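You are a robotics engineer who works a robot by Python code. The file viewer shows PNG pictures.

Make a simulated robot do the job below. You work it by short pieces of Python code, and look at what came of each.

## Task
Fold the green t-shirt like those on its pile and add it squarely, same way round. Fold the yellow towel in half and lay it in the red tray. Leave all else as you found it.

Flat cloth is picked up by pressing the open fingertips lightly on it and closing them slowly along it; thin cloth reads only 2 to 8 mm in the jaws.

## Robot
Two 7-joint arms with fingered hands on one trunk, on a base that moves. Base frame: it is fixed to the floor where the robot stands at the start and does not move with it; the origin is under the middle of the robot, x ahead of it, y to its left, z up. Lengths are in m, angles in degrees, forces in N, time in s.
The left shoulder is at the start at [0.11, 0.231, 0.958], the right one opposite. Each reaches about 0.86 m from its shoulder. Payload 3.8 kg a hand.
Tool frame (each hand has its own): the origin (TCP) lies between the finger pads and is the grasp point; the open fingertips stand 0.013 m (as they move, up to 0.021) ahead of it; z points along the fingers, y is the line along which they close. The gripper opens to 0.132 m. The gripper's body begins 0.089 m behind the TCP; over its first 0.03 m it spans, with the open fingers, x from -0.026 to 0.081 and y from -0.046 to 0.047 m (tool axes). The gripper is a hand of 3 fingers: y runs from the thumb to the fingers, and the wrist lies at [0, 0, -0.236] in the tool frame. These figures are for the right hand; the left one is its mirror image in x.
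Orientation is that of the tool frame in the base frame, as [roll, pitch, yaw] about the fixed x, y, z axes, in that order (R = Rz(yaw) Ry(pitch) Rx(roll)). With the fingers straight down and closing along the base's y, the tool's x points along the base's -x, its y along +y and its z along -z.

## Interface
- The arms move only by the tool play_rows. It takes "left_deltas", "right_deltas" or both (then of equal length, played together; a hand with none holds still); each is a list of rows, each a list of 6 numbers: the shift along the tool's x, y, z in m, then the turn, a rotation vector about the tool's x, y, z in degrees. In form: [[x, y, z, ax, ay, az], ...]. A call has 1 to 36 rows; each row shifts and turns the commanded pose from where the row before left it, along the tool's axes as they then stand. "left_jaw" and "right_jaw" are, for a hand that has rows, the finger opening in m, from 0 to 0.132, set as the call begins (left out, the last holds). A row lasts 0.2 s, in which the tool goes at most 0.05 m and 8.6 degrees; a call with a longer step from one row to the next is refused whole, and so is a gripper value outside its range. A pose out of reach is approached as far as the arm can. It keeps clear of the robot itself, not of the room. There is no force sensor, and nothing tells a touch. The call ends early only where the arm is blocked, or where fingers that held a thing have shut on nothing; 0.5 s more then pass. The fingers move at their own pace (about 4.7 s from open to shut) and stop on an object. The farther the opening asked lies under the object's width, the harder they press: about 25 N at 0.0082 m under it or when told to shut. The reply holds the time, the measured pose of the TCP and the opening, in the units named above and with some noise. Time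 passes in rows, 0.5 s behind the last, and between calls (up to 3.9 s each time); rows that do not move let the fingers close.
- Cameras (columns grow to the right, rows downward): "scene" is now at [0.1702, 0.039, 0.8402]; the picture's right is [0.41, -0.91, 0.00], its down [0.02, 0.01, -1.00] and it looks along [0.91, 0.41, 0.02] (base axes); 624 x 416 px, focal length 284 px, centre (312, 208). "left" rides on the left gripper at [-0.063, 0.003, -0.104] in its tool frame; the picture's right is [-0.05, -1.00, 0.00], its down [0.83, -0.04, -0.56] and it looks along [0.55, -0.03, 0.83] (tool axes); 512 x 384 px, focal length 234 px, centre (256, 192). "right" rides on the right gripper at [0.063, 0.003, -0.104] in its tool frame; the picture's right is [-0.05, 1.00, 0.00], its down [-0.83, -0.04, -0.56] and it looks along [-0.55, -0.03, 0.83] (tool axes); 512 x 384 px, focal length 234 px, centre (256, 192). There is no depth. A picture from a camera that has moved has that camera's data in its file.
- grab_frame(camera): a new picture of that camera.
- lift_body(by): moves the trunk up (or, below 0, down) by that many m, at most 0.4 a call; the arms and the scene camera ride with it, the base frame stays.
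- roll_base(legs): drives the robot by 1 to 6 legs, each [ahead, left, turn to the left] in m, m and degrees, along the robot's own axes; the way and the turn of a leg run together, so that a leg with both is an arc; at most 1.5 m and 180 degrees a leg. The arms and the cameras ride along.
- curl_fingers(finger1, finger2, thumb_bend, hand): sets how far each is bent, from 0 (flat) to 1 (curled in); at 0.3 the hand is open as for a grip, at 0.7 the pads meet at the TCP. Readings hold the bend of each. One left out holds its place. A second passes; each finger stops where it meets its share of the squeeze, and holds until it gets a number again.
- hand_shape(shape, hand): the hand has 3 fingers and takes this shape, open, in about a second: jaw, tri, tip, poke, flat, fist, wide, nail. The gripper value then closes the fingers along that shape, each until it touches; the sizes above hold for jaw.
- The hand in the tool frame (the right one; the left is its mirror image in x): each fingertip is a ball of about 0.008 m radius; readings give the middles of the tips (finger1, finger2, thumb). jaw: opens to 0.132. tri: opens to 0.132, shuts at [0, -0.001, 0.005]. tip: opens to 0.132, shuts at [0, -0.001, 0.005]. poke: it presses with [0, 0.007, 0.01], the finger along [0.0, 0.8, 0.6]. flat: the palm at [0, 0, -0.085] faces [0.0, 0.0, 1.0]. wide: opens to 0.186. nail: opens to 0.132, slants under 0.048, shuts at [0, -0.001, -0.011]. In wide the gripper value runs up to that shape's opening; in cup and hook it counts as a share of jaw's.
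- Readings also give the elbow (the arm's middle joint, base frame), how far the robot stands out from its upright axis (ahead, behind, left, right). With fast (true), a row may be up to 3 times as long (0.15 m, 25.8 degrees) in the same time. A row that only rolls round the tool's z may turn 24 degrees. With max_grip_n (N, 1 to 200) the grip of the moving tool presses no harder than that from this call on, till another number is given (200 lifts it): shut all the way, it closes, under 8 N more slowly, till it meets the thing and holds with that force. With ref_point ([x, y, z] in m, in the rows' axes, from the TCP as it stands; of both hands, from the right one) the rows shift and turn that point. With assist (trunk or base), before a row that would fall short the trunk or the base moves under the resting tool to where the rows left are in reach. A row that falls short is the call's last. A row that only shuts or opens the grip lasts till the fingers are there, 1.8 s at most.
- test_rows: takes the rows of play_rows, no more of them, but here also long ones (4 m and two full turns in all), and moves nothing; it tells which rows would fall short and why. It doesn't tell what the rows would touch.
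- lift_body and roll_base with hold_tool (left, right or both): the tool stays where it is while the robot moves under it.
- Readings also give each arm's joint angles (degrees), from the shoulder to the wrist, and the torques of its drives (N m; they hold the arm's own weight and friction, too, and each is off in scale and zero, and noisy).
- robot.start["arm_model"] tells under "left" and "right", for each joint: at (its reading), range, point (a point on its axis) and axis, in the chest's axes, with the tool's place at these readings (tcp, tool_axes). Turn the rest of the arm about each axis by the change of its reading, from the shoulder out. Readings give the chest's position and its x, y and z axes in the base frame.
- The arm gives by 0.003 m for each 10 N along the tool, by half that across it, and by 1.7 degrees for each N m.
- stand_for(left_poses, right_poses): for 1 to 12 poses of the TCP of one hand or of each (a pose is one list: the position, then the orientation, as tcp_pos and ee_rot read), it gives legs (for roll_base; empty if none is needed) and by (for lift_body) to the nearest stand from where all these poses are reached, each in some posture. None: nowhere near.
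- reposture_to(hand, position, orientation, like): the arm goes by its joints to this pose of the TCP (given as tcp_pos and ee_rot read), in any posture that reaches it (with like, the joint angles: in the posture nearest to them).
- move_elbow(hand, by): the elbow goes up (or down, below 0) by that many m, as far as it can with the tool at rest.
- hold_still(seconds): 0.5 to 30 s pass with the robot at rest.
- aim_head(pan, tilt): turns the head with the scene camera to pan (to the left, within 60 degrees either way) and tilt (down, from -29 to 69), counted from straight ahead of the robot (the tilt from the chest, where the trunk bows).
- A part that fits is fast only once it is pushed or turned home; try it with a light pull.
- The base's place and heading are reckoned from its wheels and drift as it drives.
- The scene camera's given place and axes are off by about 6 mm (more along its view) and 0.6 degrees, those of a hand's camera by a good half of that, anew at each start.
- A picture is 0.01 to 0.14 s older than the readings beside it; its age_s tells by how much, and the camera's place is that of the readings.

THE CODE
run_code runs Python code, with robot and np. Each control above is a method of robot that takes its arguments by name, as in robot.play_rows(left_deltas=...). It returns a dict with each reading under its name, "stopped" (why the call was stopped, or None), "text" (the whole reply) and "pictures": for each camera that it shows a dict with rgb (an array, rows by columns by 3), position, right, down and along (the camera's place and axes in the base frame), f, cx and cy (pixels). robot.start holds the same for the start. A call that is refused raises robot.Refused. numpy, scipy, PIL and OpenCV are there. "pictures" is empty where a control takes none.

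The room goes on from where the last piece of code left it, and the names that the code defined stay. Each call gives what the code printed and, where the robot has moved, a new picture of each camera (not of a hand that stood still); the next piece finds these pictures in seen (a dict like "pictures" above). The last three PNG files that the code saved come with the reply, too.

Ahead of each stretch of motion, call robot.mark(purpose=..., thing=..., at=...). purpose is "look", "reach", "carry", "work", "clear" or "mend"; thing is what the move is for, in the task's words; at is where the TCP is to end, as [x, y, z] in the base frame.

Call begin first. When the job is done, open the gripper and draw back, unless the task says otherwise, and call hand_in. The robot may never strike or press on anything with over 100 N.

Request:
begin()

```text
The code runs in /workdir/runs/start0.
time_s: 0.0
left_tcp_pos: [0.3678, 0.2378, 1.0197]
left_ee_rot: [-179.6, -0.1, -179.7]
left_finger_gap: 0.1319
left_shape: jaw
left_bend: [0.3, 0.3, 0.3]
left_fingertips: [[-0.0115, 0.0742, 0.0057], [0.0123, 0.0747, 0.0051], [0.0004, -0.0754, 0.0041]]
left_joint angles: [164.7, 88.3, -77.8, 112.3, -46.0, 115.0, -20.1]
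left_joint torques: [8.41, -3.28, 3.98, -2.75, -0.03, -0.02, 0.12]
left_elbow: [0.2572, 0.4761, 1.1109]
right_tcp_pos: [0.4301, -0.0903, 0.9474]
right_ee_rot: [179.5, 0.2, 179.8]
right_finger_gap: 0.1319
right_shape: jaw
right_bend: [0.3, 0.3, 0.3]
right_fingertips: [[0.0127, 0.0736, 0.0045], [-0.0119, 0.0746, 0.0051], [0.0004, -0.0755, 0.0042]]
right_joint angles: [154.7, 64.5, -79.3, 107.4, 123.9, -99.0, -10.3]
right_joint torques: [11.17, 1.57, 5.21, -3.23, 0.1, -0.01, -0.12]
right_elbow: [0.3519, -0.3741, 1.1181]
trunk travel left (down, up): [-0.236, 0.246]
robot x, y, heading: [-0.004, -0.0006, -0.0]
stands out: [0.47, 0.3, 0.54, 0.43]
chest position: [0.0666, 0.0002, 0.9419]
chest axes: [[0.8077, 0.0, -0.5896], [0.0, 1.0, 0.0], [0.5896, 0.0, 0.8077]]
head pan, tilt: [24.2, -1.4]
at 0 s; pictures: scene, right, left
```

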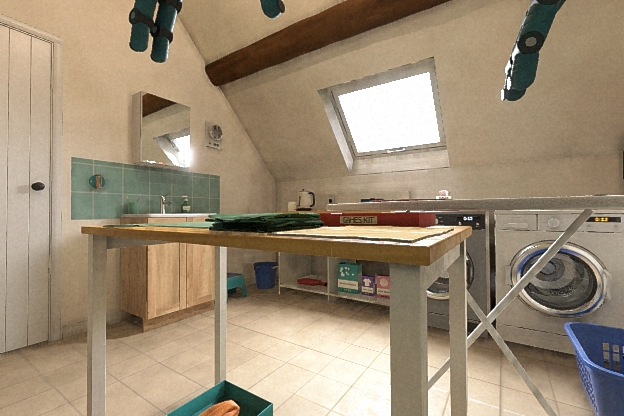

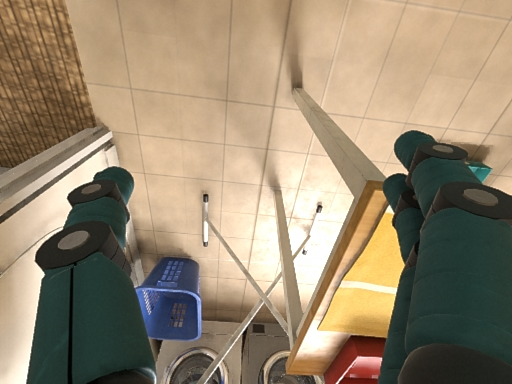

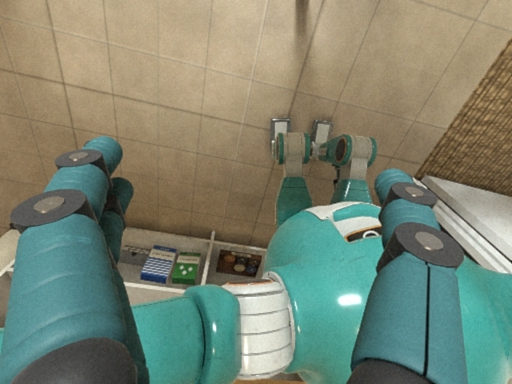

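```python
import json
s=robot.start
for k,v in s.items():
    if k not in('pictures','text'): print(k, v)
for c,p in s['pictures'].items():
    print(c,{k:(v if k!='rgb' else v.shape) for k,v in p.items()})
print([m for m in dir(robot) if not m.startswith('_')])
from PIL import Image
im=Image.fromarray(s['pictures']['scene']['rgb']).resize((1872,1248),Image.LANCZOS); im.save('s.png')
```

```text
stopped None
time_s 0.0
left_tcp_pos [0.3678, 0.2378, 1.0197]
left_ee_rot [-179.6, -0.1, -179.7]
left_finger_gap 0.1319
left_shape jaw
left_bend [0.3, 0.3, 0.3]
left_fingertips [[-0.0115, 0.0742, 0.0057], [0.0123, 0.0747, 0.0051], [0.0004, -0.0754, 0.0041]]
left_joint angles [164.7, 88.3, -77.8, 112.3, -46.0, 115.0, -20.1]
left_joint torques [8.41, -3.28, 3.98, -2.75, -0.03, -0.02, 0.12]
left_elbow [0.2572, 0.4761, 1.1109]
right_tcp_pos [0.4301, -0.0903, 0.9474]
right_ee_rot [179.5, 0.2, 179.8]
right_finger_gap 0.1319
right_shape jaw
right_bend [0.3, 0.3, 0.3]
right_fingertips [[0.0127, 0.0736, 0.0045], [-0.0119, 0.0746, 0.0051], [0.0004, -0.0755, 0.0042]]
right_joint angles [154.7, 64.5, -79.3, 107.4, 123.9, -99.0, -10.3]
right_joint torques [11.17, 1.57, 5.21, -3.23, 0.1, -0.01, -0.12]
right_elbow [0.3519, -0.3741, 1.1181]
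trunk travel left (down, up) [-0.236, 0.246]
robot x, y, heading [-0.004, -0.0006, -0.0]
stands out [0.47, 0.3, 0.54, 0.43]
chest position [0.0666, 0.0002, 0.9419]
chest axes [[0.8077, 0.0, -0.5896], [0.0, 1.0, 0.0], [0.5896, 0.0, 0.8077]]
head pan, tilt [24.2, -1.4]
arm_model {'left': {'at': [164.69, 88.32, -77.79, 112.31, -46.01, 114.98, -20.12], 'range': [[-66.0, 170.0], [-23.0, 147.0], [-147.0, 147.0], [2.0, 144.0], [-164.0, 164.0], [-115.0, 115.0], [-172.0, 172.0]], 'point': [[0.02, 0.1739, 0.0], [0.0254, 0.2311, 0.0383], [0.0336, 0.3096, 0.0941], [0.0541, 0.4756, 0.2485], [0.0573, 0.4107, 0.3241], [0.0583, 0.2393, 0.4318], [0.0907, 0.239, 0.3873]], 'axis': [[0.0, -0.9553, -0.2955], [-0.9645, -0.078, 0.2522], [-0.0854, -0.8119, -0.5776], [0.9955, -0.0461, -0.0824], [-0.0048, 0.8467, -0.5321], [0.7593, 0.3494, 0.549], [-0.5878, 0.0062, 0.809]], 'slides': [False, False, False, False, False, False, False], 'tcp': [0.1973, 0.2378, 0.2406], 'tool_axes': [[-0.809, -0.0058, -0.5878], [-0.001, 1.0, -0.0084], [0.5878, -0.0062, -0.809]]}, 'right': {'at': [154.68, 64.46, -79.31, 107.37, 123.91, -98.99, -10.32], 'range': [[-66.0, 170.0], [-23.0, 147.0], [-147.0, 147.0], [2.0, 144.0], [-164.0, 164.0], [-115.0, 115.0], [-172.0, 172.0]], 'point': [[0.02, -0.1739, 0.0], [0.0287, -0.2314, 0.0371], [0.0568, -0.2818, 0.1148], [0.1264, -0.374, 0.3109], [0.1404, -0.2888, 0.3608], [0.1501, -0.0926, 0.4092], [0.1827, -0.0921, 0.3649]], 'axis': [[0.0, -0.9553, 0.2955], [0.904, -0.1264, -0.4085], [0.2902, -0.5205, 0.8031], [-0.9465, -0.0325, 0.3209], [0.0479, 0.9698, 0.2394], [0.7928, -0.1827, 0.5815], [0.5927, 0.0084, -0.8054]], 'slides': [False, False, False, False, False, False, False], 'tcp': [0.2902, -0.0906, 0.2189], 'tool_axes': [[-0.8054, 0.0036, -0.5927], [-0.0021, 1.0, 0.0089], [0.5927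, 0.0084, -0.8054]]}}
scene {'position': array([0.1702, 0.039 , 0.8402]), 'right': array([ 0.4094, -0.9124,  0.    ]), 'down': array([ 0.0219,  0.0098, -0.9997]), 'along': array([0.9121, 0.4093, 0.024 ]), 'f': 284.4, 'cx': 312.0, 'cy': 208.0, 'age_s': 0.031, 'rgb': (416, 624, 3)}
right {'position': array([ 0.3668, -0.0901,  1.0502]), 'right': array([0.0563, 0.9984, 0.0085]), 'down': array([ 0.8283, -0.0515,  0.5579]), 'along': array([ 0.5574, -0.0244, -0.8299]), 'f': 234.0, 'cx': 256.0, 'cy': 192.0, 'age_s': 0.051, 'rgb': (384, 512, 3)}
left {'position': array([0.4305, 0.2424, 1.1224]), 'right': array([ 0.0568, -0.9983,  0.0062]), 'down': array([-0.8292, -0.0437,  0.5573]), 'along': array([-0.5561, -0.0368, -0.8303]), 'f': 234.0, 'cx': 256.0, 'cy': 192.0, 'age_s': 0.034, 'rgb': (384, 512, 3)}
['Refused', 'start']
at 0 s; pictures: s.png
```

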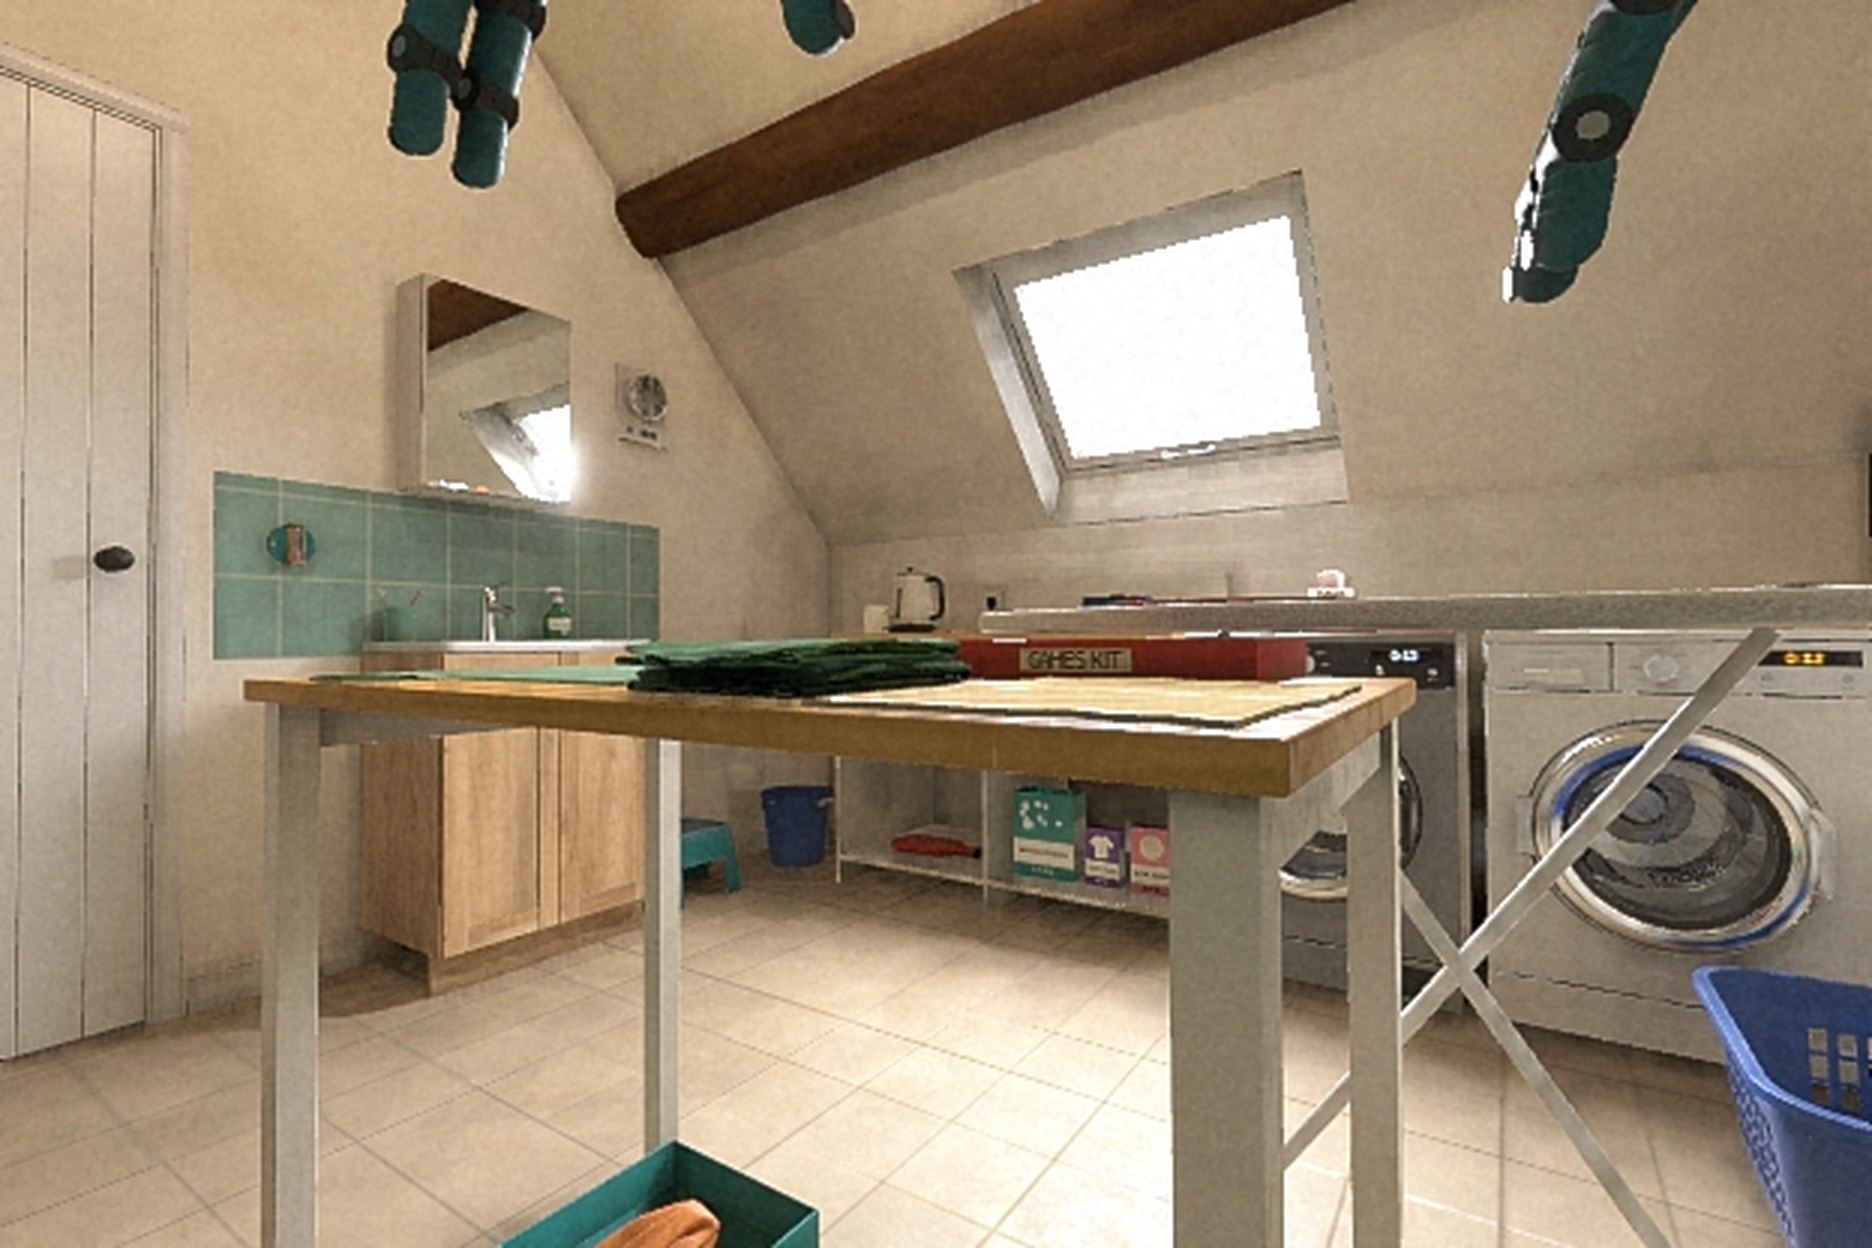

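```python
robot.mark(purpose="look", thing="green t-shirt, pile, yellow towel and red tray", at=[0.43,-0.09,1.19])
r=robot.lift_body(by=0.24)
print(r['text'])
r=robot.aim_head(pan=30,tilt=25)
print(r['text'])
for c,p in r['pictures'].items():
    print(c,{k:(v if k!='rgb' else v.shape) for k,v in p.items()})
```

```text
time_s: 3.5
left_tcp_pos: [0.3693, 0.2376, 1.2578]
left_ee_rot: [-179.6, -0.2, -179.8]
left_finger_gap: 0.1319
left_shape: jaw
left_bend: [0.3, 0.3, 0.3]
left_fingertips: [[-0.0115, 0.0742, 0.0057], [0.0123, 0.0747, 0.0051], [0.0004, -0.0754, 0.0041]]
left_joint angles: [119.3, 75.7, -65.5, 98.9, -56.5, 114.7, -30.4]
left_joint torques: [12.35, 1.29, 5.11, -1.86, 0.0, 0.05, 0.15]
left_elbow: [0.2141, 0.4519, 1.354]
right_tcp_pos: [0.4316, -0.0907, 1.1848]
right_ee_rot: [179.6, 0.1, 179.7]
right_finger_gap: 0.1319
right_shape: jaw
right_bend: [0.3, 0.3, 0.3]
right_fingertips: [[0.0127, 0.0736, 0.0045], [-0.0119, 0.0746, 0.0051], [0.0004, -0.0755, 0.0042]]
right_joint angles: [106.3, 46.9, -53.5, 90.1, 106.1, -113.7, -17.5]
right_joint torques: [14.72, 5.52, 5.76, -1.51, 0.06, -0.05, -0.1]
right_elbow: [0.322, -0.3391, 1.2918]
trunk travel left (down, up): [-0.476, 0.006]
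robot x, y, heading: [-0.0038, -0.0006, -0.0]
stands out: [0.48, 0.28, 0.52, 0.41]
chest position: [-0.0121, -0.0001, 1.1797]
chest axes: [[0.9891, -0.0001, -0.1472], [0.0, 1.0, -0.0001], [0.1472, 0.0001, 0.9891]]
head pan, tilt: [24.2, -1.4]
time_s: 4.9
left_tcp_pos: [0.3678, 0.2373, 1.2594]
left_ee_rot: [-179.7, -0.2, -179.8]
left_finger_gap: 0.1319
left_shape: jaw
left_bend: [0.3, 0.3, 0.3]
left_fingertips: [[-0.0115, 0.0742, 0.0057], [0.0123, 0.0747, 0.0051], [0.0004, -0.0754, 0.0041]]
left_joint angles: [119.5, 75.6, -65.5, 98.7, -56.4, 114.9, -30.3]
left_joint torques: [11.91, 1.52, 4.97, -2.12, -0.01, 0.0, 0.08]
left_elbow: [0.2139, 0.4521, 1.355]
right_tcp_pos: [0.4305, -0.0909, 1.1867]
right_ee_rot: [179.6, 0.1, 179.7]
right_finger_gap: 0.1319
right_shape: jaw
right_bend: [0.3, 0.3, 0.3]
right_fingertips: [[0.0127, 0.0736, 0.0045], [-0.0119, 0.0746, 0.0051], [0.0004, -0.0755, 0.0042]]
right_joint angles: [106.5, 47.0, -53.4, 90.0, 106.3, -113.9, -17.4]
right_joint torques: [14.31, 5.33, 5.77, -1.24, 0.05, 0.02, -0.1]
right_elbow: [0.321, -0.339, 1.2932]
trunk travel left (down, up): [-0.476, 0.006]
robot x, y, heading: [-0.004, -0.0006, -0.0]
stands out: [0.48, 0.28, 0.52, 0.41]
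chest position: [-0.0131, -0.0001, 1.1795]
chest axes: [[0.9892, 0.0, -0.1466], [0.0, 1.0, 0.0], [0.1466, 0.0, 0.9892]]
head pan, tilt: [30.0, 25.0]
at 5 s; pictures: scene, right, left
```

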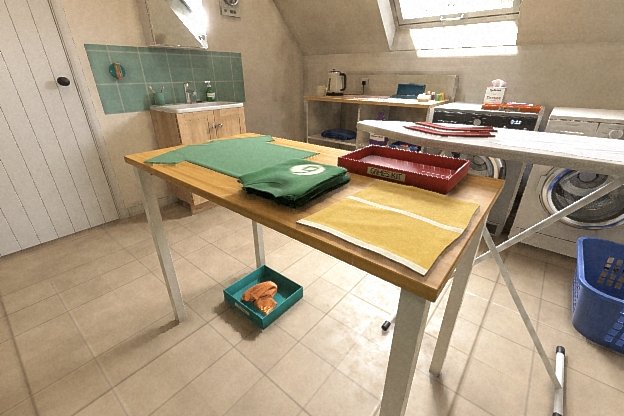

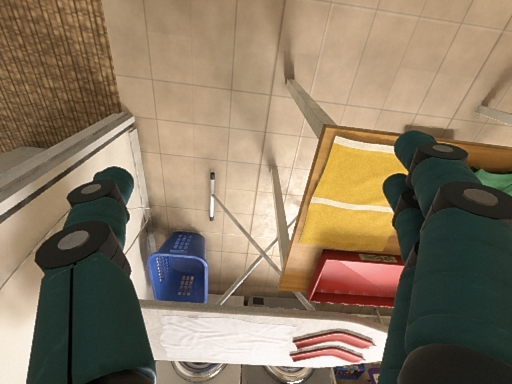

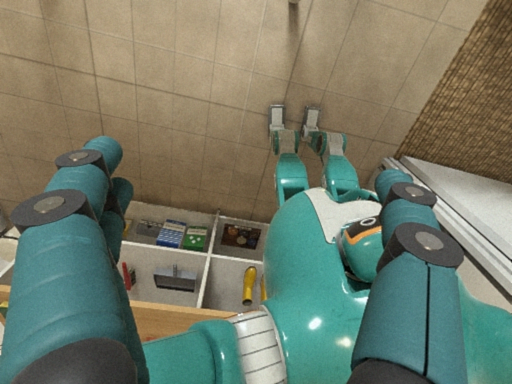

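```python
from PIL import Image, ImageDraw
import cv2
from scipy.spatial.transform import Rotation as Rot
def info(p): return {k:(np.round(v,4).tolist() if k!='rgb' else v.shape) for k,v in p.items()}
for c,p in seen.items(): print(c,info(p))
def ray(p,u,v):
    d=np.array(p['along'])+np.array(p['right'])*(u-p['cx'])/p['f']+np.array(p['down'])*(v-p['cy'])/p['f']
    return np.array(p['position']),d/np.linalg.norm(d)
def onz(p,u,v,z):
    o,d=ray(p,u,v); return o+d*(z-o[2])/d[2]
def proj(p,X):
    d=np.asarray(X,float)-p['position']; a=d@p['along']
    return np.stack([p['cx']+p['f']*(d@p['right'])/a,p['cy']+p['f']*(d@p['down'])/a],-1)
def tri(obs):
    A=np.zeros((3,3));b=np.zeros(3)
    for p,u,v in obs:
        o,d=ray(p,u,v);M=np.eye(3)-np.outer(d,d);A+=M;b+=M@o
    X=np.linalg.solve(A,b)
    return X,[np.round(proj(p,X)-[u,v],1) for p,u,v in obs]
def crop(p,box,s,name):
    im=Image.fromarray(p['rgb']).crop(box); im=im.resize((im.width*s,im.height*s),Image.BICUBIC); im.save(name)
P1=dict(seen)
P0=robot.start['pictures']
crop(P1['scene'],(110,110,520,320),4,'a.png')
crop(P1['right'],(250,90,512,330),4,'b.png')
```

```text
scene {'position': [0.1926, 0.0487, 1.0669], 'right': [0.4997, -0.8662, 0.0], 'down': [-0.3667, -0.2115, -0.906], 'along': [0.7848, 0.4527, -0.4233], 'f': 284.4, 'cx': 312.0, 'cy': 208.0, 'age_s': 0.028, 'rgb': (416, 624, 3)}
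right {'position': [0.3673, -0.0902, 1.2896], 'right': [0.0572, 0.9984, 0.0075], 'down': [0.8291, -0.0517, 0.5567], 'along': [0.5561, -0.0256, -0.8307], 'f': 234.0, 'cx': 256.0, 'cy': 192.0, 'age_s': 0.048, 'rgb': (384, 512, 3)}
left {'position': [0.431, 0.2419, 1.3619], 'right': [0.0552, -0.9984, 0.006], 'down': [-0.8283, -0.0425, 0.5588], 'along': [-0.5577, -0.0358, -0.8293], 'f': 234.0, 'cx': 256.0, 'cy': 192.0, 'age_s': 0.032, 'rgb': (384, 512, 3)}
at 5 s; pictures: a.png, b.png
```

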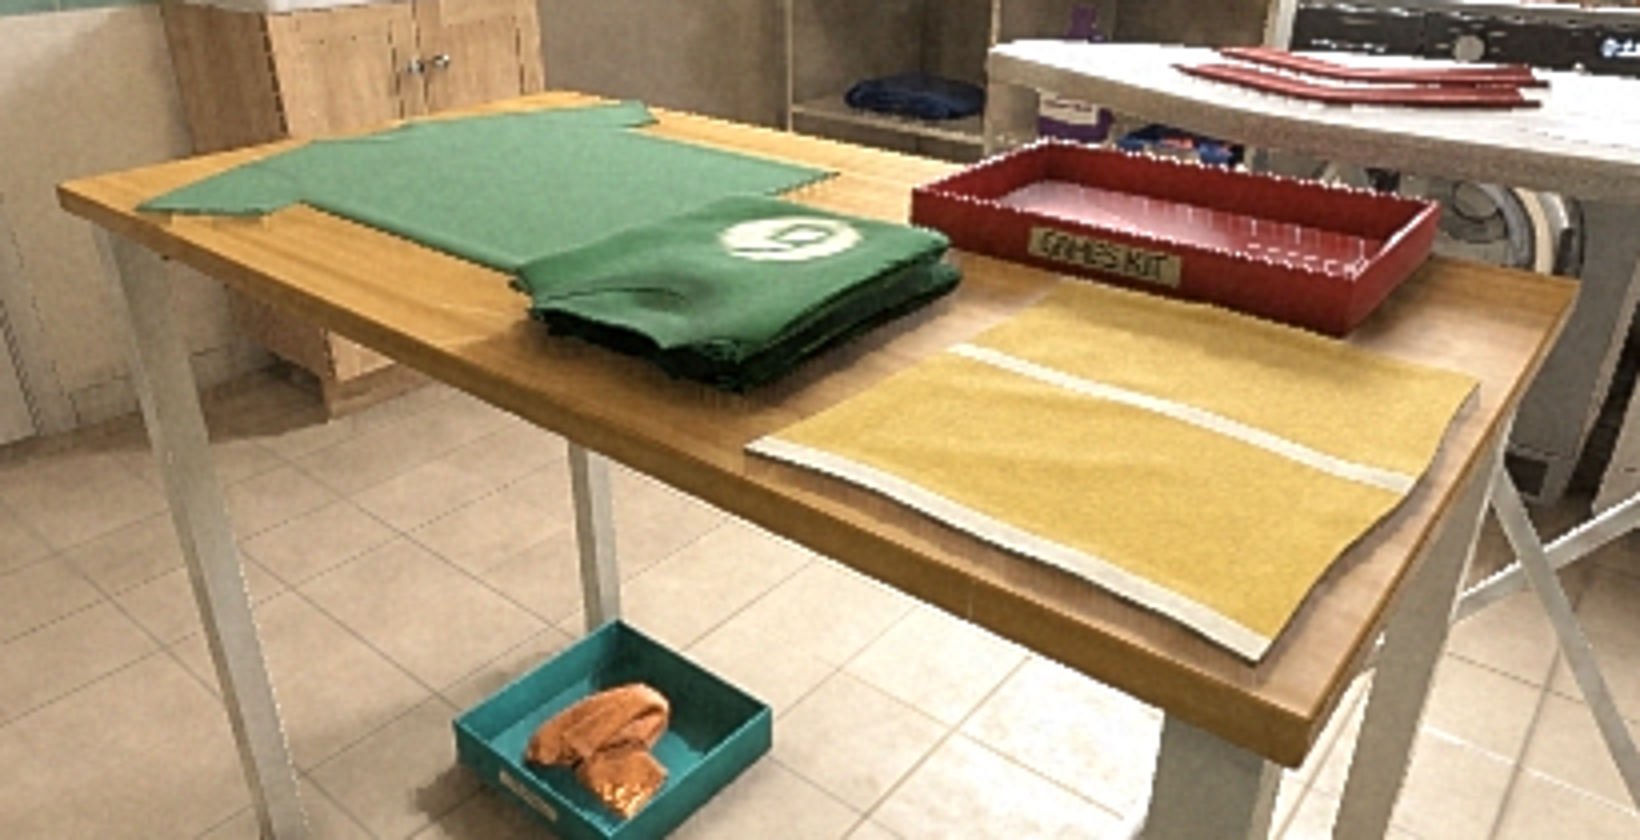

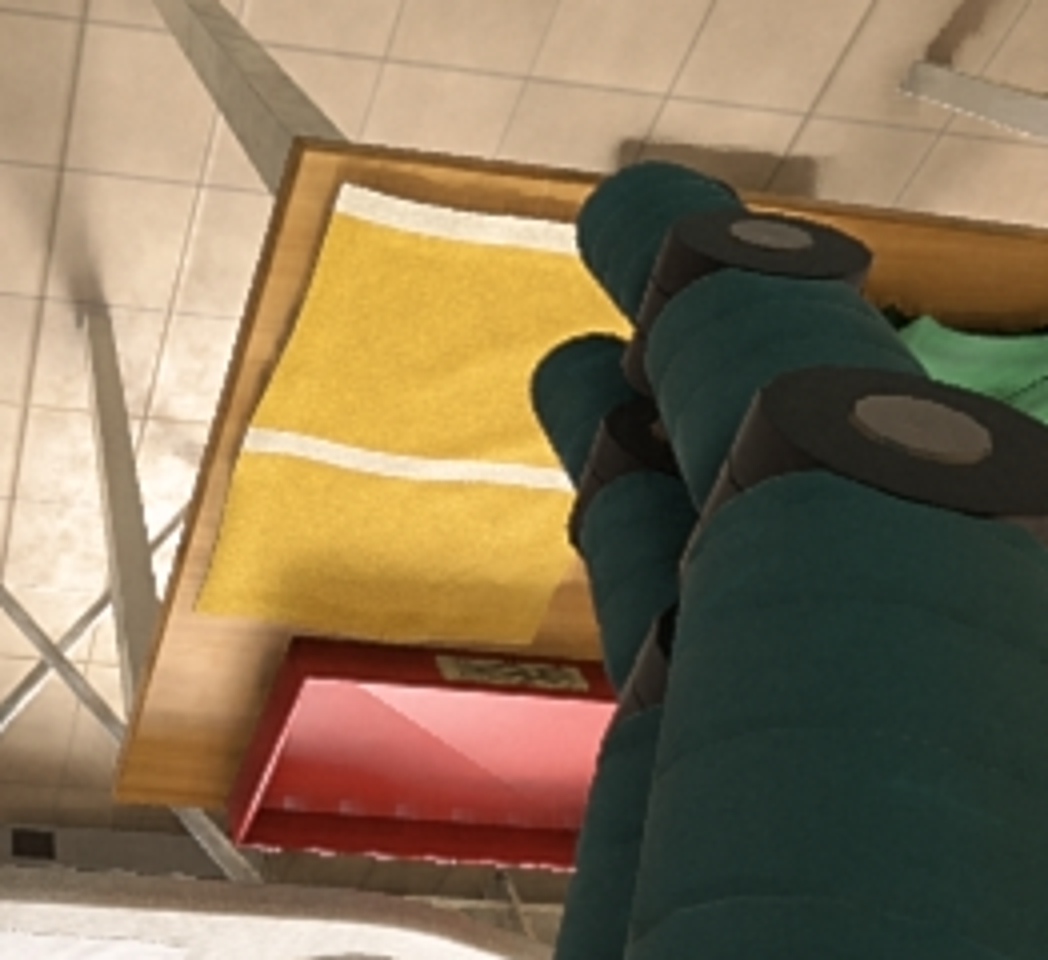

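```python
np.set_printoptions(precision=4,suppress=True)
print(tri([(P1['scene'],437.5,290.5),(P0['scene'],428.7,247),(P1['right'],326.3,127.5)]))
print(tri([(P1['scene'],504.3,180.3),(P0['scene'],471.3,226.7),(P1['right'],279,290)]))
print(tri([(P1['scene'],124.3,156.8),(P0['scene'],81.7,226.7)]))
print(tri([(P1['scene'],110+1257/4,110+660/4),(P0['scene'],1243/3,725/3),(P1['right'],250+345/4,90+183/4)]))
print(tri([(P1['scene'],110+1480/4,110+383/4),(P0['scene'],1362/3,686/3),(P1['right'],250+196/4,90+611/4)]))
def topview(p,z,x0,x1,y0,y1,res=0.001,name=None,grid=0.05):
    # image: up = +x, left = +y
    xs=np.arange(x1,x0,-res); ys=np.arange(y1,y0,-res)
    X,Y=np.meshgrid(xs,ys,indexing='ij')
    pts=np.stack([X,Y,np.full_like(X,z)],-1)
    uv=proj(p,pts)-0.5
    a=(pts-p['position'])@p['along']
    uv[a<=0]=-10
    im=cv2.remap(p['rgb'],uv[...,0].astype(np.float32),uv[...,1].astype(np.float32),cv2.INTER_CUBIC)
    I=Image.fromarray(im); d=ImageDraw.Draw(I,'RGBA')
    if grid:
        for x in np.arange(np.ceil(x0/grid)*grid,x1,grid):
            v=(x1-x)/res; d.line([(0,v),(I.width,v)],fill=(0,0,255,60)); d.text((2,v),f'{x:.2f}',fill=(0,0,0,255))
        for y in np.arange(np.ceil(y0/grid)*grid,y1,grid):
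            u=(y1-y)/res; d.line([(u,0),(u,I.height)],fill=(0,0,255,60)); d.text((u+2,2),f'{y:.2f}',fill=(0,0,0,255))
    if name: I.save(name)
    return I
```

```text
(array([0.5386, 0.0522, 0.8022]), [array([-0.1,  0.3]), array([-0.8, -0.5]), array([-0.4,  0.1])])
(array([ 1.1077, -0.0443,  0.8039]), [array([ 1.9, -0.3]), array([0.1, 0.7]), array([1.3, 0.1])])
(array([0.7265, 1.1372, 0.8003]), [array([ 0., -0.]), array([-0., -0.])])
(array([0.5564, 0.0724, 0.8072]), [array([0.7, 0.8]), array([-2.9, -1.1]), array([-1.2,  0.2])])
(array([0.8736, 0.0108, 0.8078]), [array([ 1.2, -0.9]), array([-0.2,  0.8]), array([ 0.5, -0.3])])
at 5 s; pictures: none, as the robot has not moved
```

```python
I=topview(P1['scene'],0.804,0.45,1.45,-0.15,1.3,res=0.001,name='a.png',grid=0.1)
```

```text
at 5 s; pictures: a.png
```

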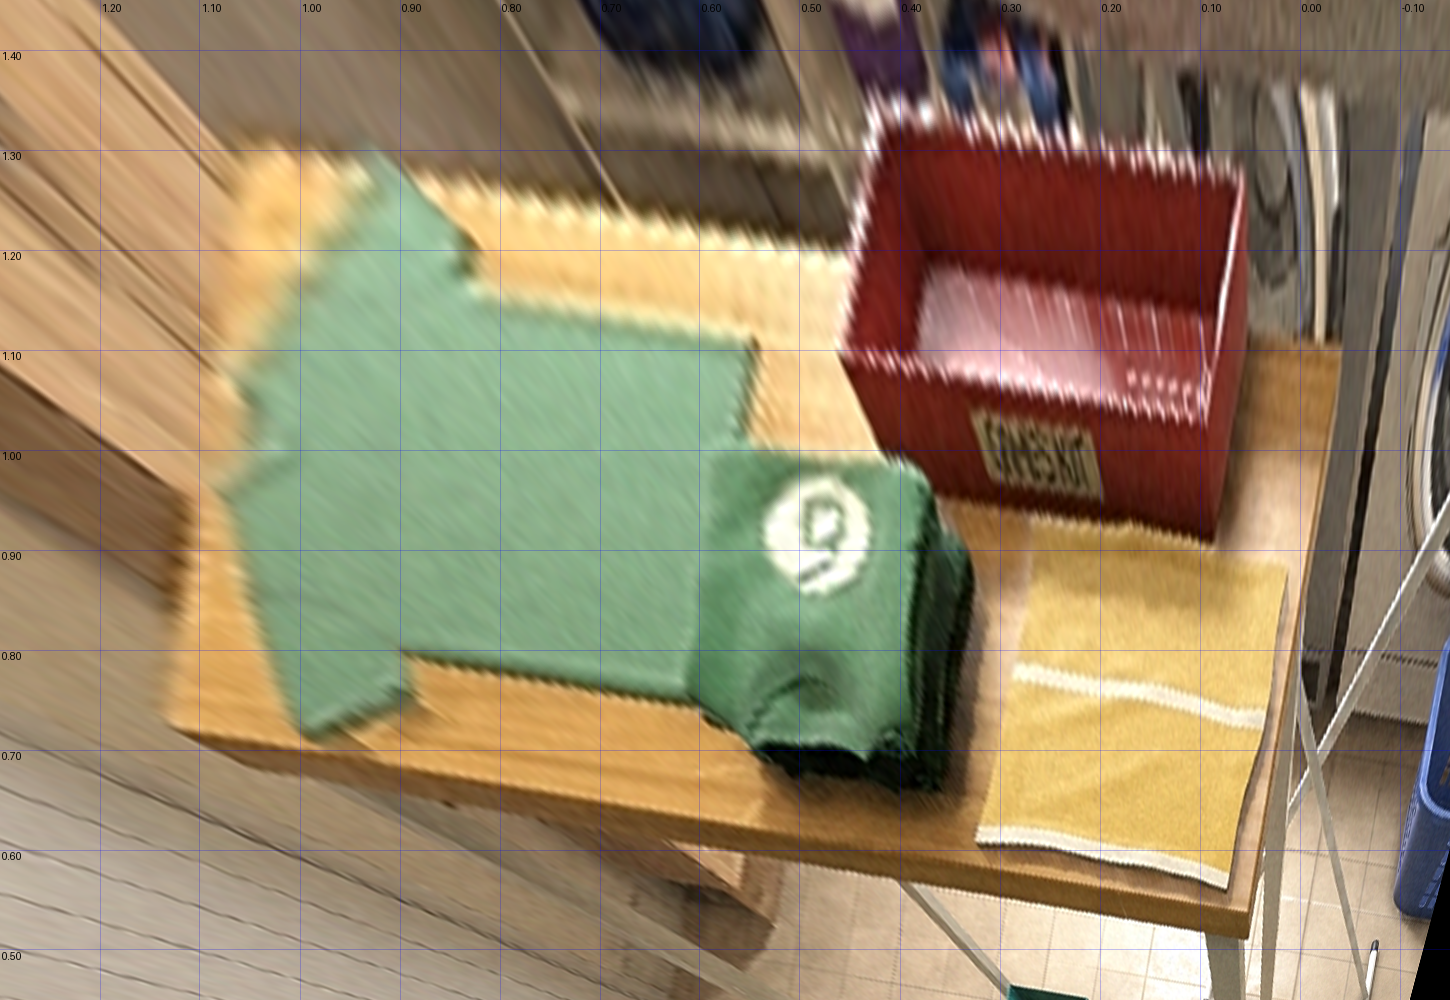

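```python
th=np.arctan2(1.085,0.188)-np.pi/2; print(np.degrees(th))
O=np.array([0.5386,0.0522,0]); U=np.array([np.cos(th),np.sin(th),0]); V=np.array([-np.sin(th),np.cos(th),0])
def T2B(u,v,z): return O+u*U+v*V+np.array([0,0,z])
def B2T(X): X=np.asarray(X); return np.array([(X-O)@U,(X-O)@V,X[2]])
for uv in [(263,329),(224,301),(302,297)]: print('box',B2T(onz(P1['scene'],*uv,0)))
print('leg',B2T(onz(P1['scene'],180,322,0)))
crop(P1['left'],(0,0,512,384),3,'a.png')
crop(P1['scene'],(230,145,360,220),12,'b.png')
crop(P0['scene'],(195,200,335,245),12,'c.png')
hd=np.degrees(th)
def pose(u,v,z,rot): return list(T2B(u,v,z))+rot
print(robot.stand_for(left_poses=[pose(0.47,0.95,0.81,[180,0,180+hd]),pose(0.1,0.95,0.81,[180,0,180+hd])],right_poses=[pose(0.47,0.62,0.81,[180,0,180+hd]),pose(0.1,0.62,0.81,[180,0,180+hd])]))
```

```text
-9.830146136540046
box [0.2498 0.7251 0.    ]
box [0.2402 1.0185 0.    ]
box [0.5226 0.7258 0.    ]
leg [0.0239 1.0607 0.    ]
{'stopped': None, 'text': 'legs: [[0.525, 0.525, 0.0]]\nby: -0.1', 'legs': [[0.525, 0.525, 0.0]], 'by': -0.1, 'pictures': {}}
at 5 s; pictures: scene, a.png, b.png, c.png
```

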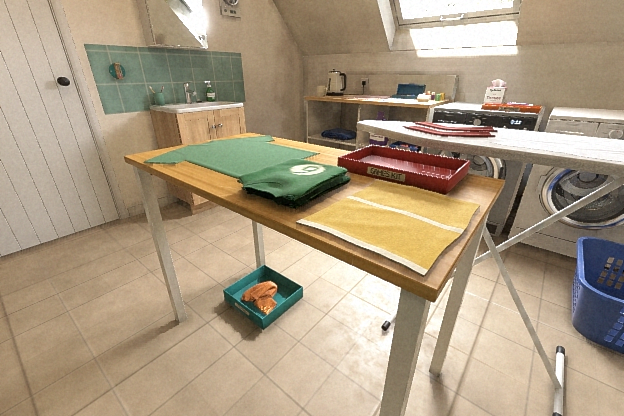

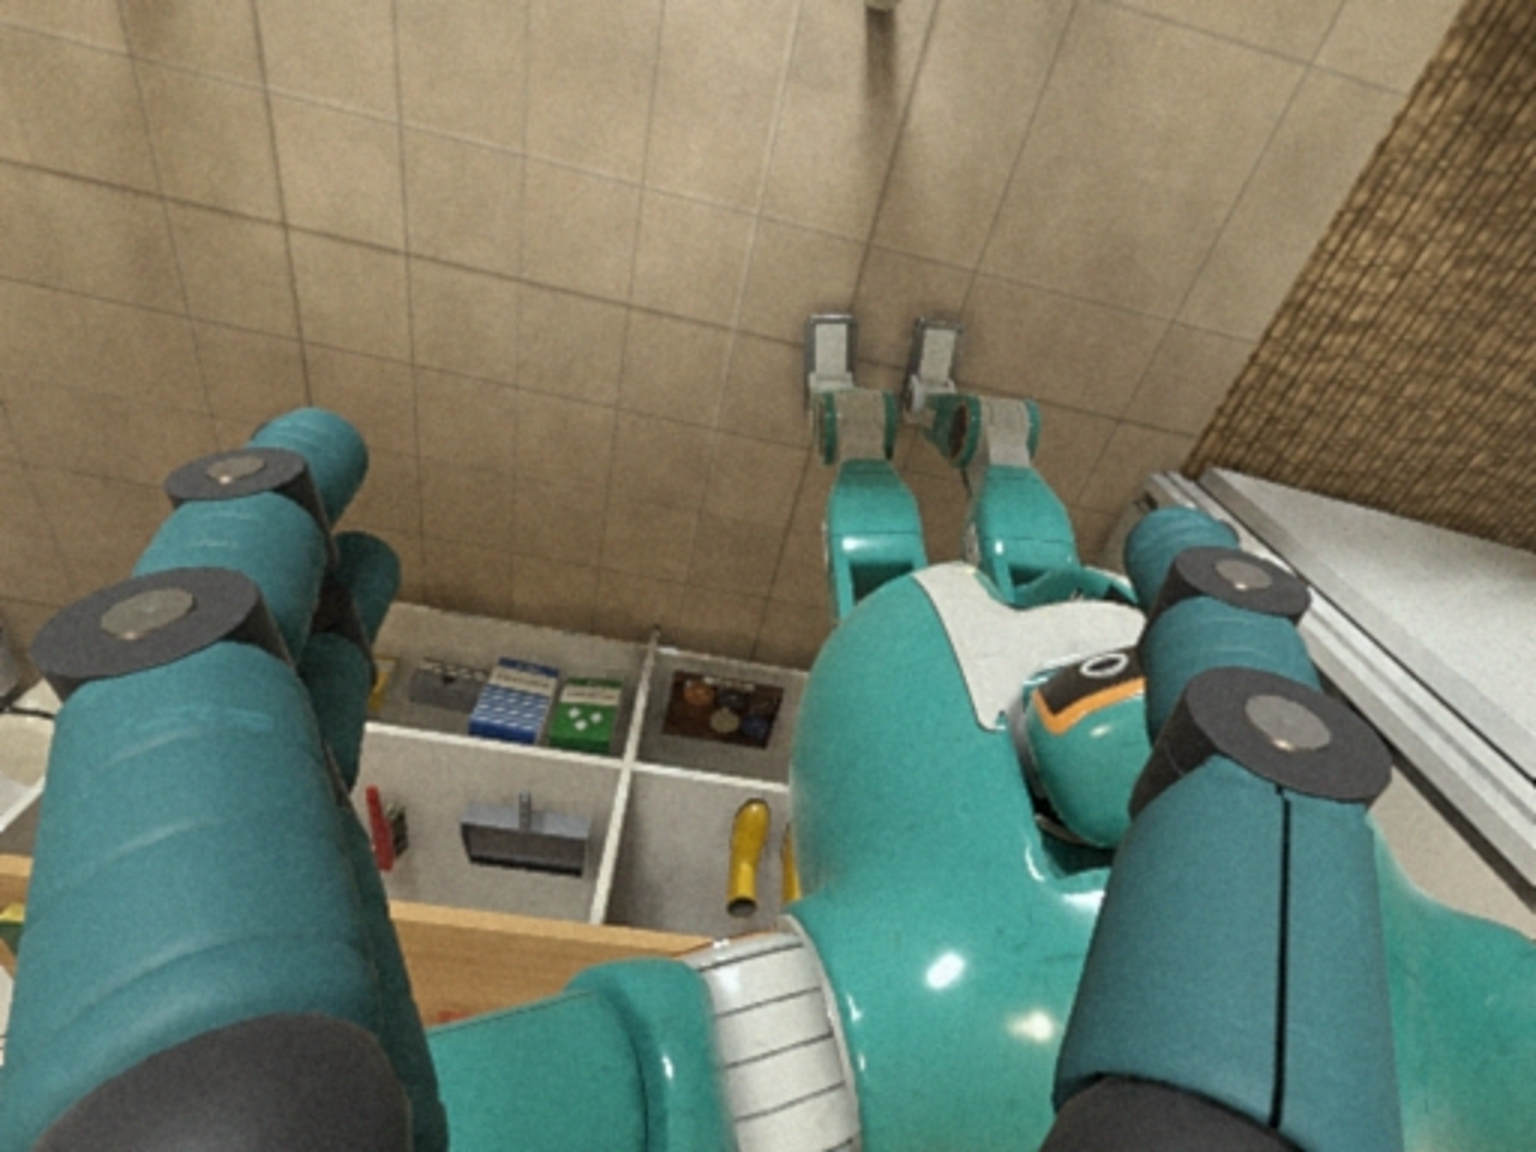

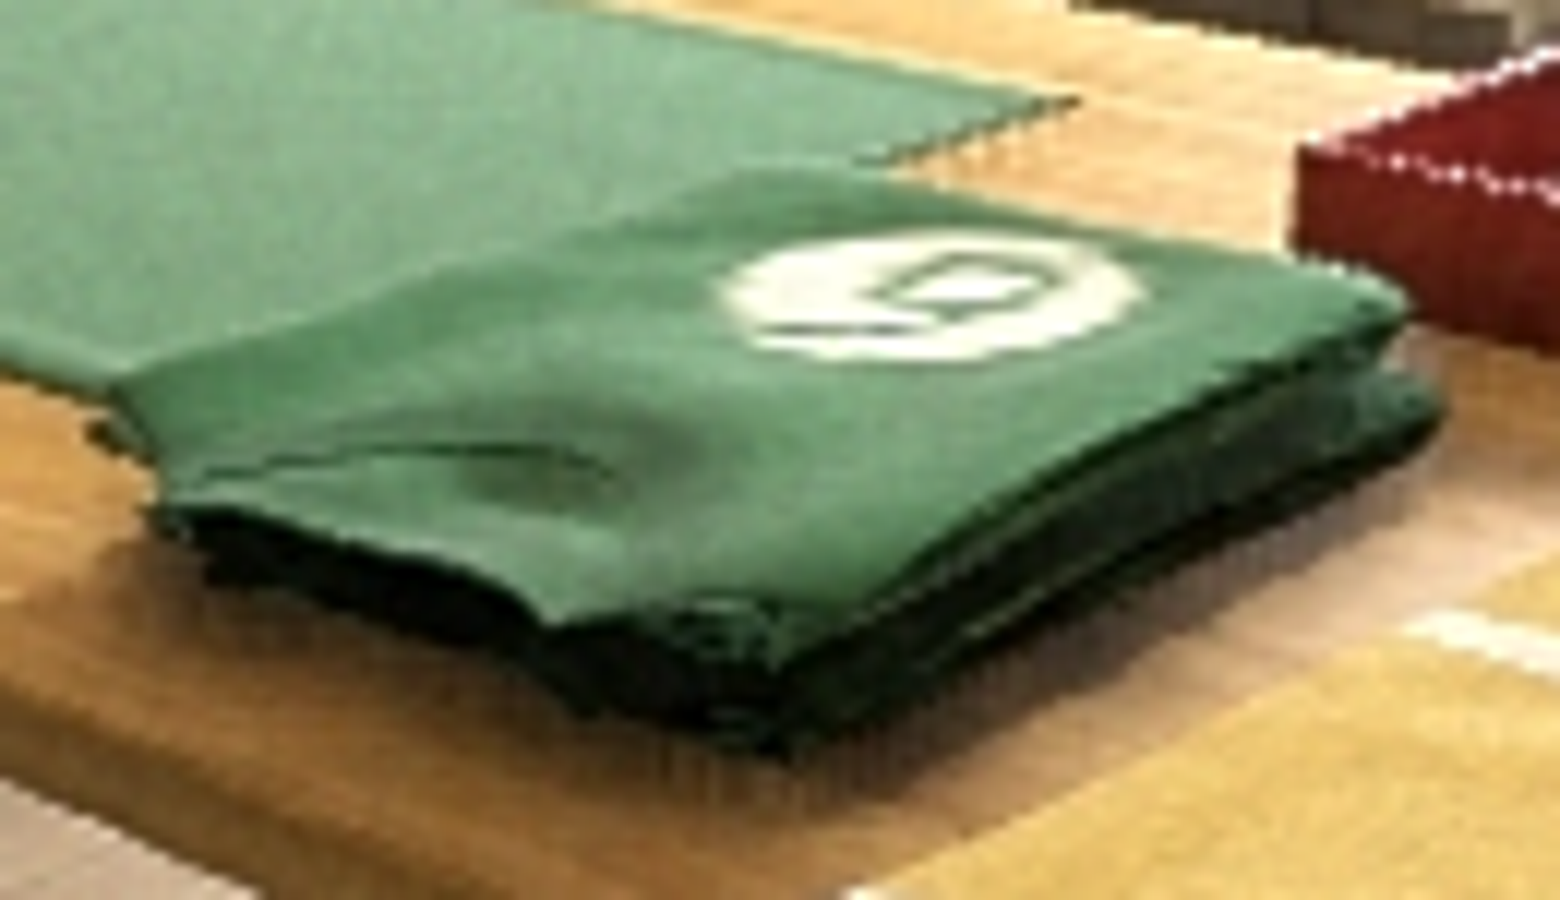

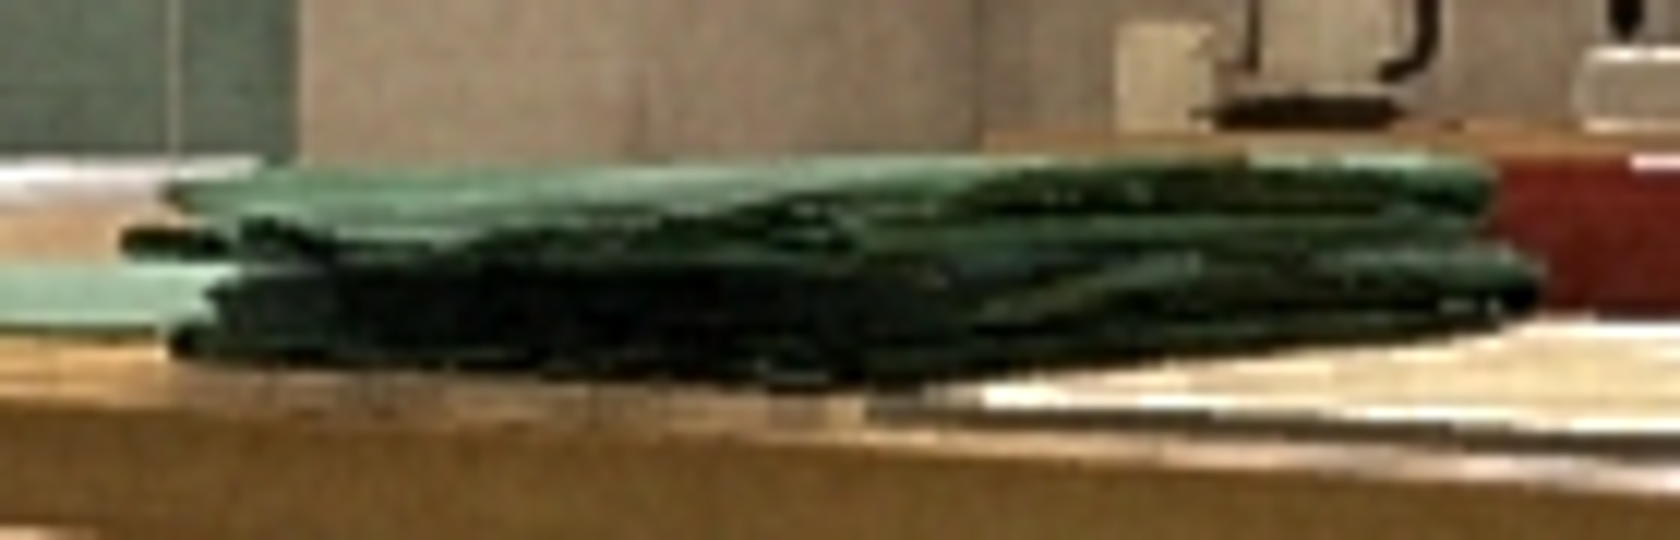

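```python
last=r
def leg_to(x,y,h,cur):
    x0,y0,h0=cur; dh=np.radians(h-h0); c,s_=np.cos(np.radians(h0)),np.sin(np.radians(h0))
    d=np.array([c*(x-x0)+s_*(y-y0),-s_*(x-x0)+c*(y-y0)])
    if abs(dh)>1e-4:
        M=np.array([[np.sin(dh),-(1-np.cos(dh))],[1-np.cos(dh),np.sin(dh)]])/dh; d=np.linalg.solve(M,d)
    return [float(d[0]),float(d[1]),float(h-h0)]
t=T2B(-0.33,0.50,0)
leg=leg_to(t[0],t[1],hd,last['robot x, y, heading']); print(t,leg)
robot.mark(purpose="look", thing="pile of folded green t-shirts", at=list(T2B(0.10,0.41,1.187)))
r=robot.roll_base(legs=[leg]); print(r['text'])
r=robot.aim_head(pan=0,tilt=35); last=r
print(r['robot x, y, heading'])
```

```text
[0.2988 0.6012 0.    ] [0.250440938935266, 0.6262986286344387, -9.830146136540046]
time_s: 11.2
left_tcp_pos: [0.7076, 0.7725, 1.2597]
left_ee_rot: [-179.6, -0.2, 170.4]
left_finger_gap: 0.1319
left_shape: jaw
left_bend: [0.3, 0.3, 0.3]
left_fingertips: [[-0.0115, 0.0742, 0.0057], [0.0123, 0.0747, 0.0051], [0.0004, -0.0754, 0.0041]]
left_joint angles: [119.6, 75.7, -65.4, 98.7, -56.4, 114.9, -30.3]
left_joint torques: [11.91, 0.71, 4.98, -2.25, -0.04, -0.01, 0.07]
left_elbow: [0.5919, 1.01, 1.3551]
right_tcp_pos: [0.7128, 0.4383, 1.1876]
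right_ee_rot: [179.6, 0.2, 169.9]
right_finger_gap: 0.1319
right_shape: jaw
right_bend: [0.3, 0.3, 0.3]
right_fingertips: [[0.0127, 0.0736, 0.0045], [-0.0119, 0.0746, 0.0051], [0.0004, -0.0755, 0.0042]]
right_joint angles: [106.5, 47.0, -53.4, 90.1, 106.3, -113.9, -17.4]
right_joint torques: [14.0, 5.1, 5.55, -1.39, 0.09, -0.01, -0.08]
right_elbow: [0.5629, 0.2119, 1.294]
trunk travel left (down, up): [-0.476, 0.005]
robot x, y, heading: [0.3017, 0.6033, -9.7]
stands out: [0.48, 0.28, 0.52, 0.41]
chest position: [0.2916, 0.6035, 1.1796]
chest axes: [[0.9745, -0.1696, -0.1468], [0.1714, 0.9852, -0.0004], [0.1447, -0.0248, 0.9892]]
head pan, tilt: [30.0, 25.1]
[0.3018, 0.6034, -9.7]
at 12 s; pictures: scene, right, left
```

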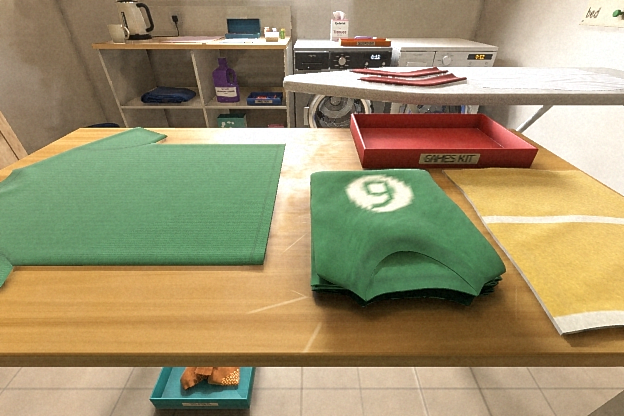

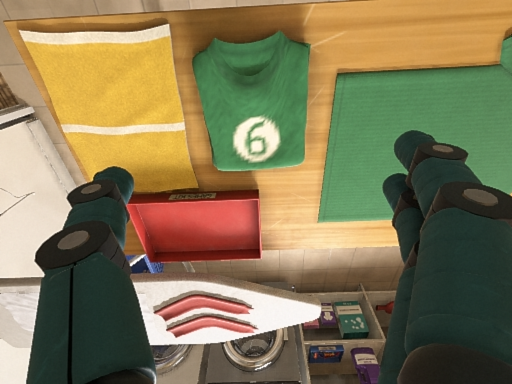

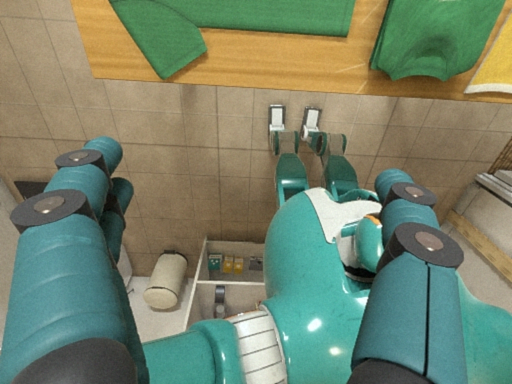

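```python
P2=dict(seen)
for c,p in seen.items(): print(c,info(p))
def tview(p,z,u0,u1,v0,v1,res=0.001,name=None,grid=0.05,gamma=1.0):
    us=np.arange(u1,u0,-res); vs=np.arange(v1,v0,-res)
    A,B=np.meshgrid(us,vs,indexing='ij')
    pts=O+A[...,None]*U+B[...,None]*V; pts[...,2]=z
    uv=proj(p,pts)-0.5
    a=(pts-p['position'])@p['along']; uv[a<=0.01]=-10
    im=cv2.remap(p['rgb'],uv[...,0].astype(np.float32),uv[...,1].astype(np.float32),cv2.INTER_CUBIC)
    if gamma!=1: im=(255*(im/255.)**gamma).astype(np.uint8)
    I=Image.fromarray(im); d=ImageDraw.Draw(I,'RGBA')
    if grid:
        for x in np.arange(np.ceil(u0/grid)*grid,u1,grid):
            v=(u1-x)/res; d.line([(0,v),(I.width,v)],fill=(0,0,255,60)); d.text((2,v),f'{x:.2f}',fill=(255,0,255,255))
        for y in np.arange(np.ceil(v0/grid)*grid,v1,grid):
            u=(v1-y)/res; d.line([(u,0),(u,I.height)],fill=(0,0,255,60)); d.text((u+2,2),f'{y:.2f}',fill=(255,0,255,255))
    if name: I.save(name)
    return I
def cropg(p,box,s,name,g=0.6):
    a=(255*(p['rgb']/255.)**g).astype(np.uint8)
    im=Image.fromarray(a).crop(box); im=im.resize((im.width*s,im.height*s),Image.BICUBIC); im.save(name)
cropg(P2['scene'],(295,155,520,320),7,'a.png')
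cropg(P2['right'],(180,20,325,180),8,'b.png',0.8)
tview(P2['scene'],0.804,-0.05,0.65,-0.05,1.15,0.0008,'c.png')
```

```text
scene {'position': [0.5023, 0.5666, 1.0503], 'right': [-0.1708, -0.9853, 0.0], 'down': [-0.5654, 0.098, -0.819], 'along': [0.8069, -0.1399, -0.5738], 'f': 284.4, 'cx': 312.0, 'cy': 208.0, 'age_s': 0.041, 'rgb': (416, 624, 3)}
right {'position': [0.6507, 0.4495, 1.2904], 'right': [0.2274, 0.9738, 0.0074], 'down': [0.8075, -0.1928, 0.5575], 'along': [0.5443, -0.1209, -0.8302], 'f': 234.0, 'cx': 256.0, 'cy': 192.0, 'age_s': 0.028, 'rgb': (384, 512, 3)}
left {'position': [0.77, 0.7657, 1.3625], 'right': [-0.1166, -0.9932, 0.0061], 'down': [-0.824, 0.1001, 0.5577], 'along': [-0.5546, 0.0601, -0.83], 'f': 234.0, 'cx': 256.0, 'cy': 192.0, 'age_s': 0.044, 'rgb': (384, 512, 3)}
at 12 s; pictures: a.png, b.png, c.png
```

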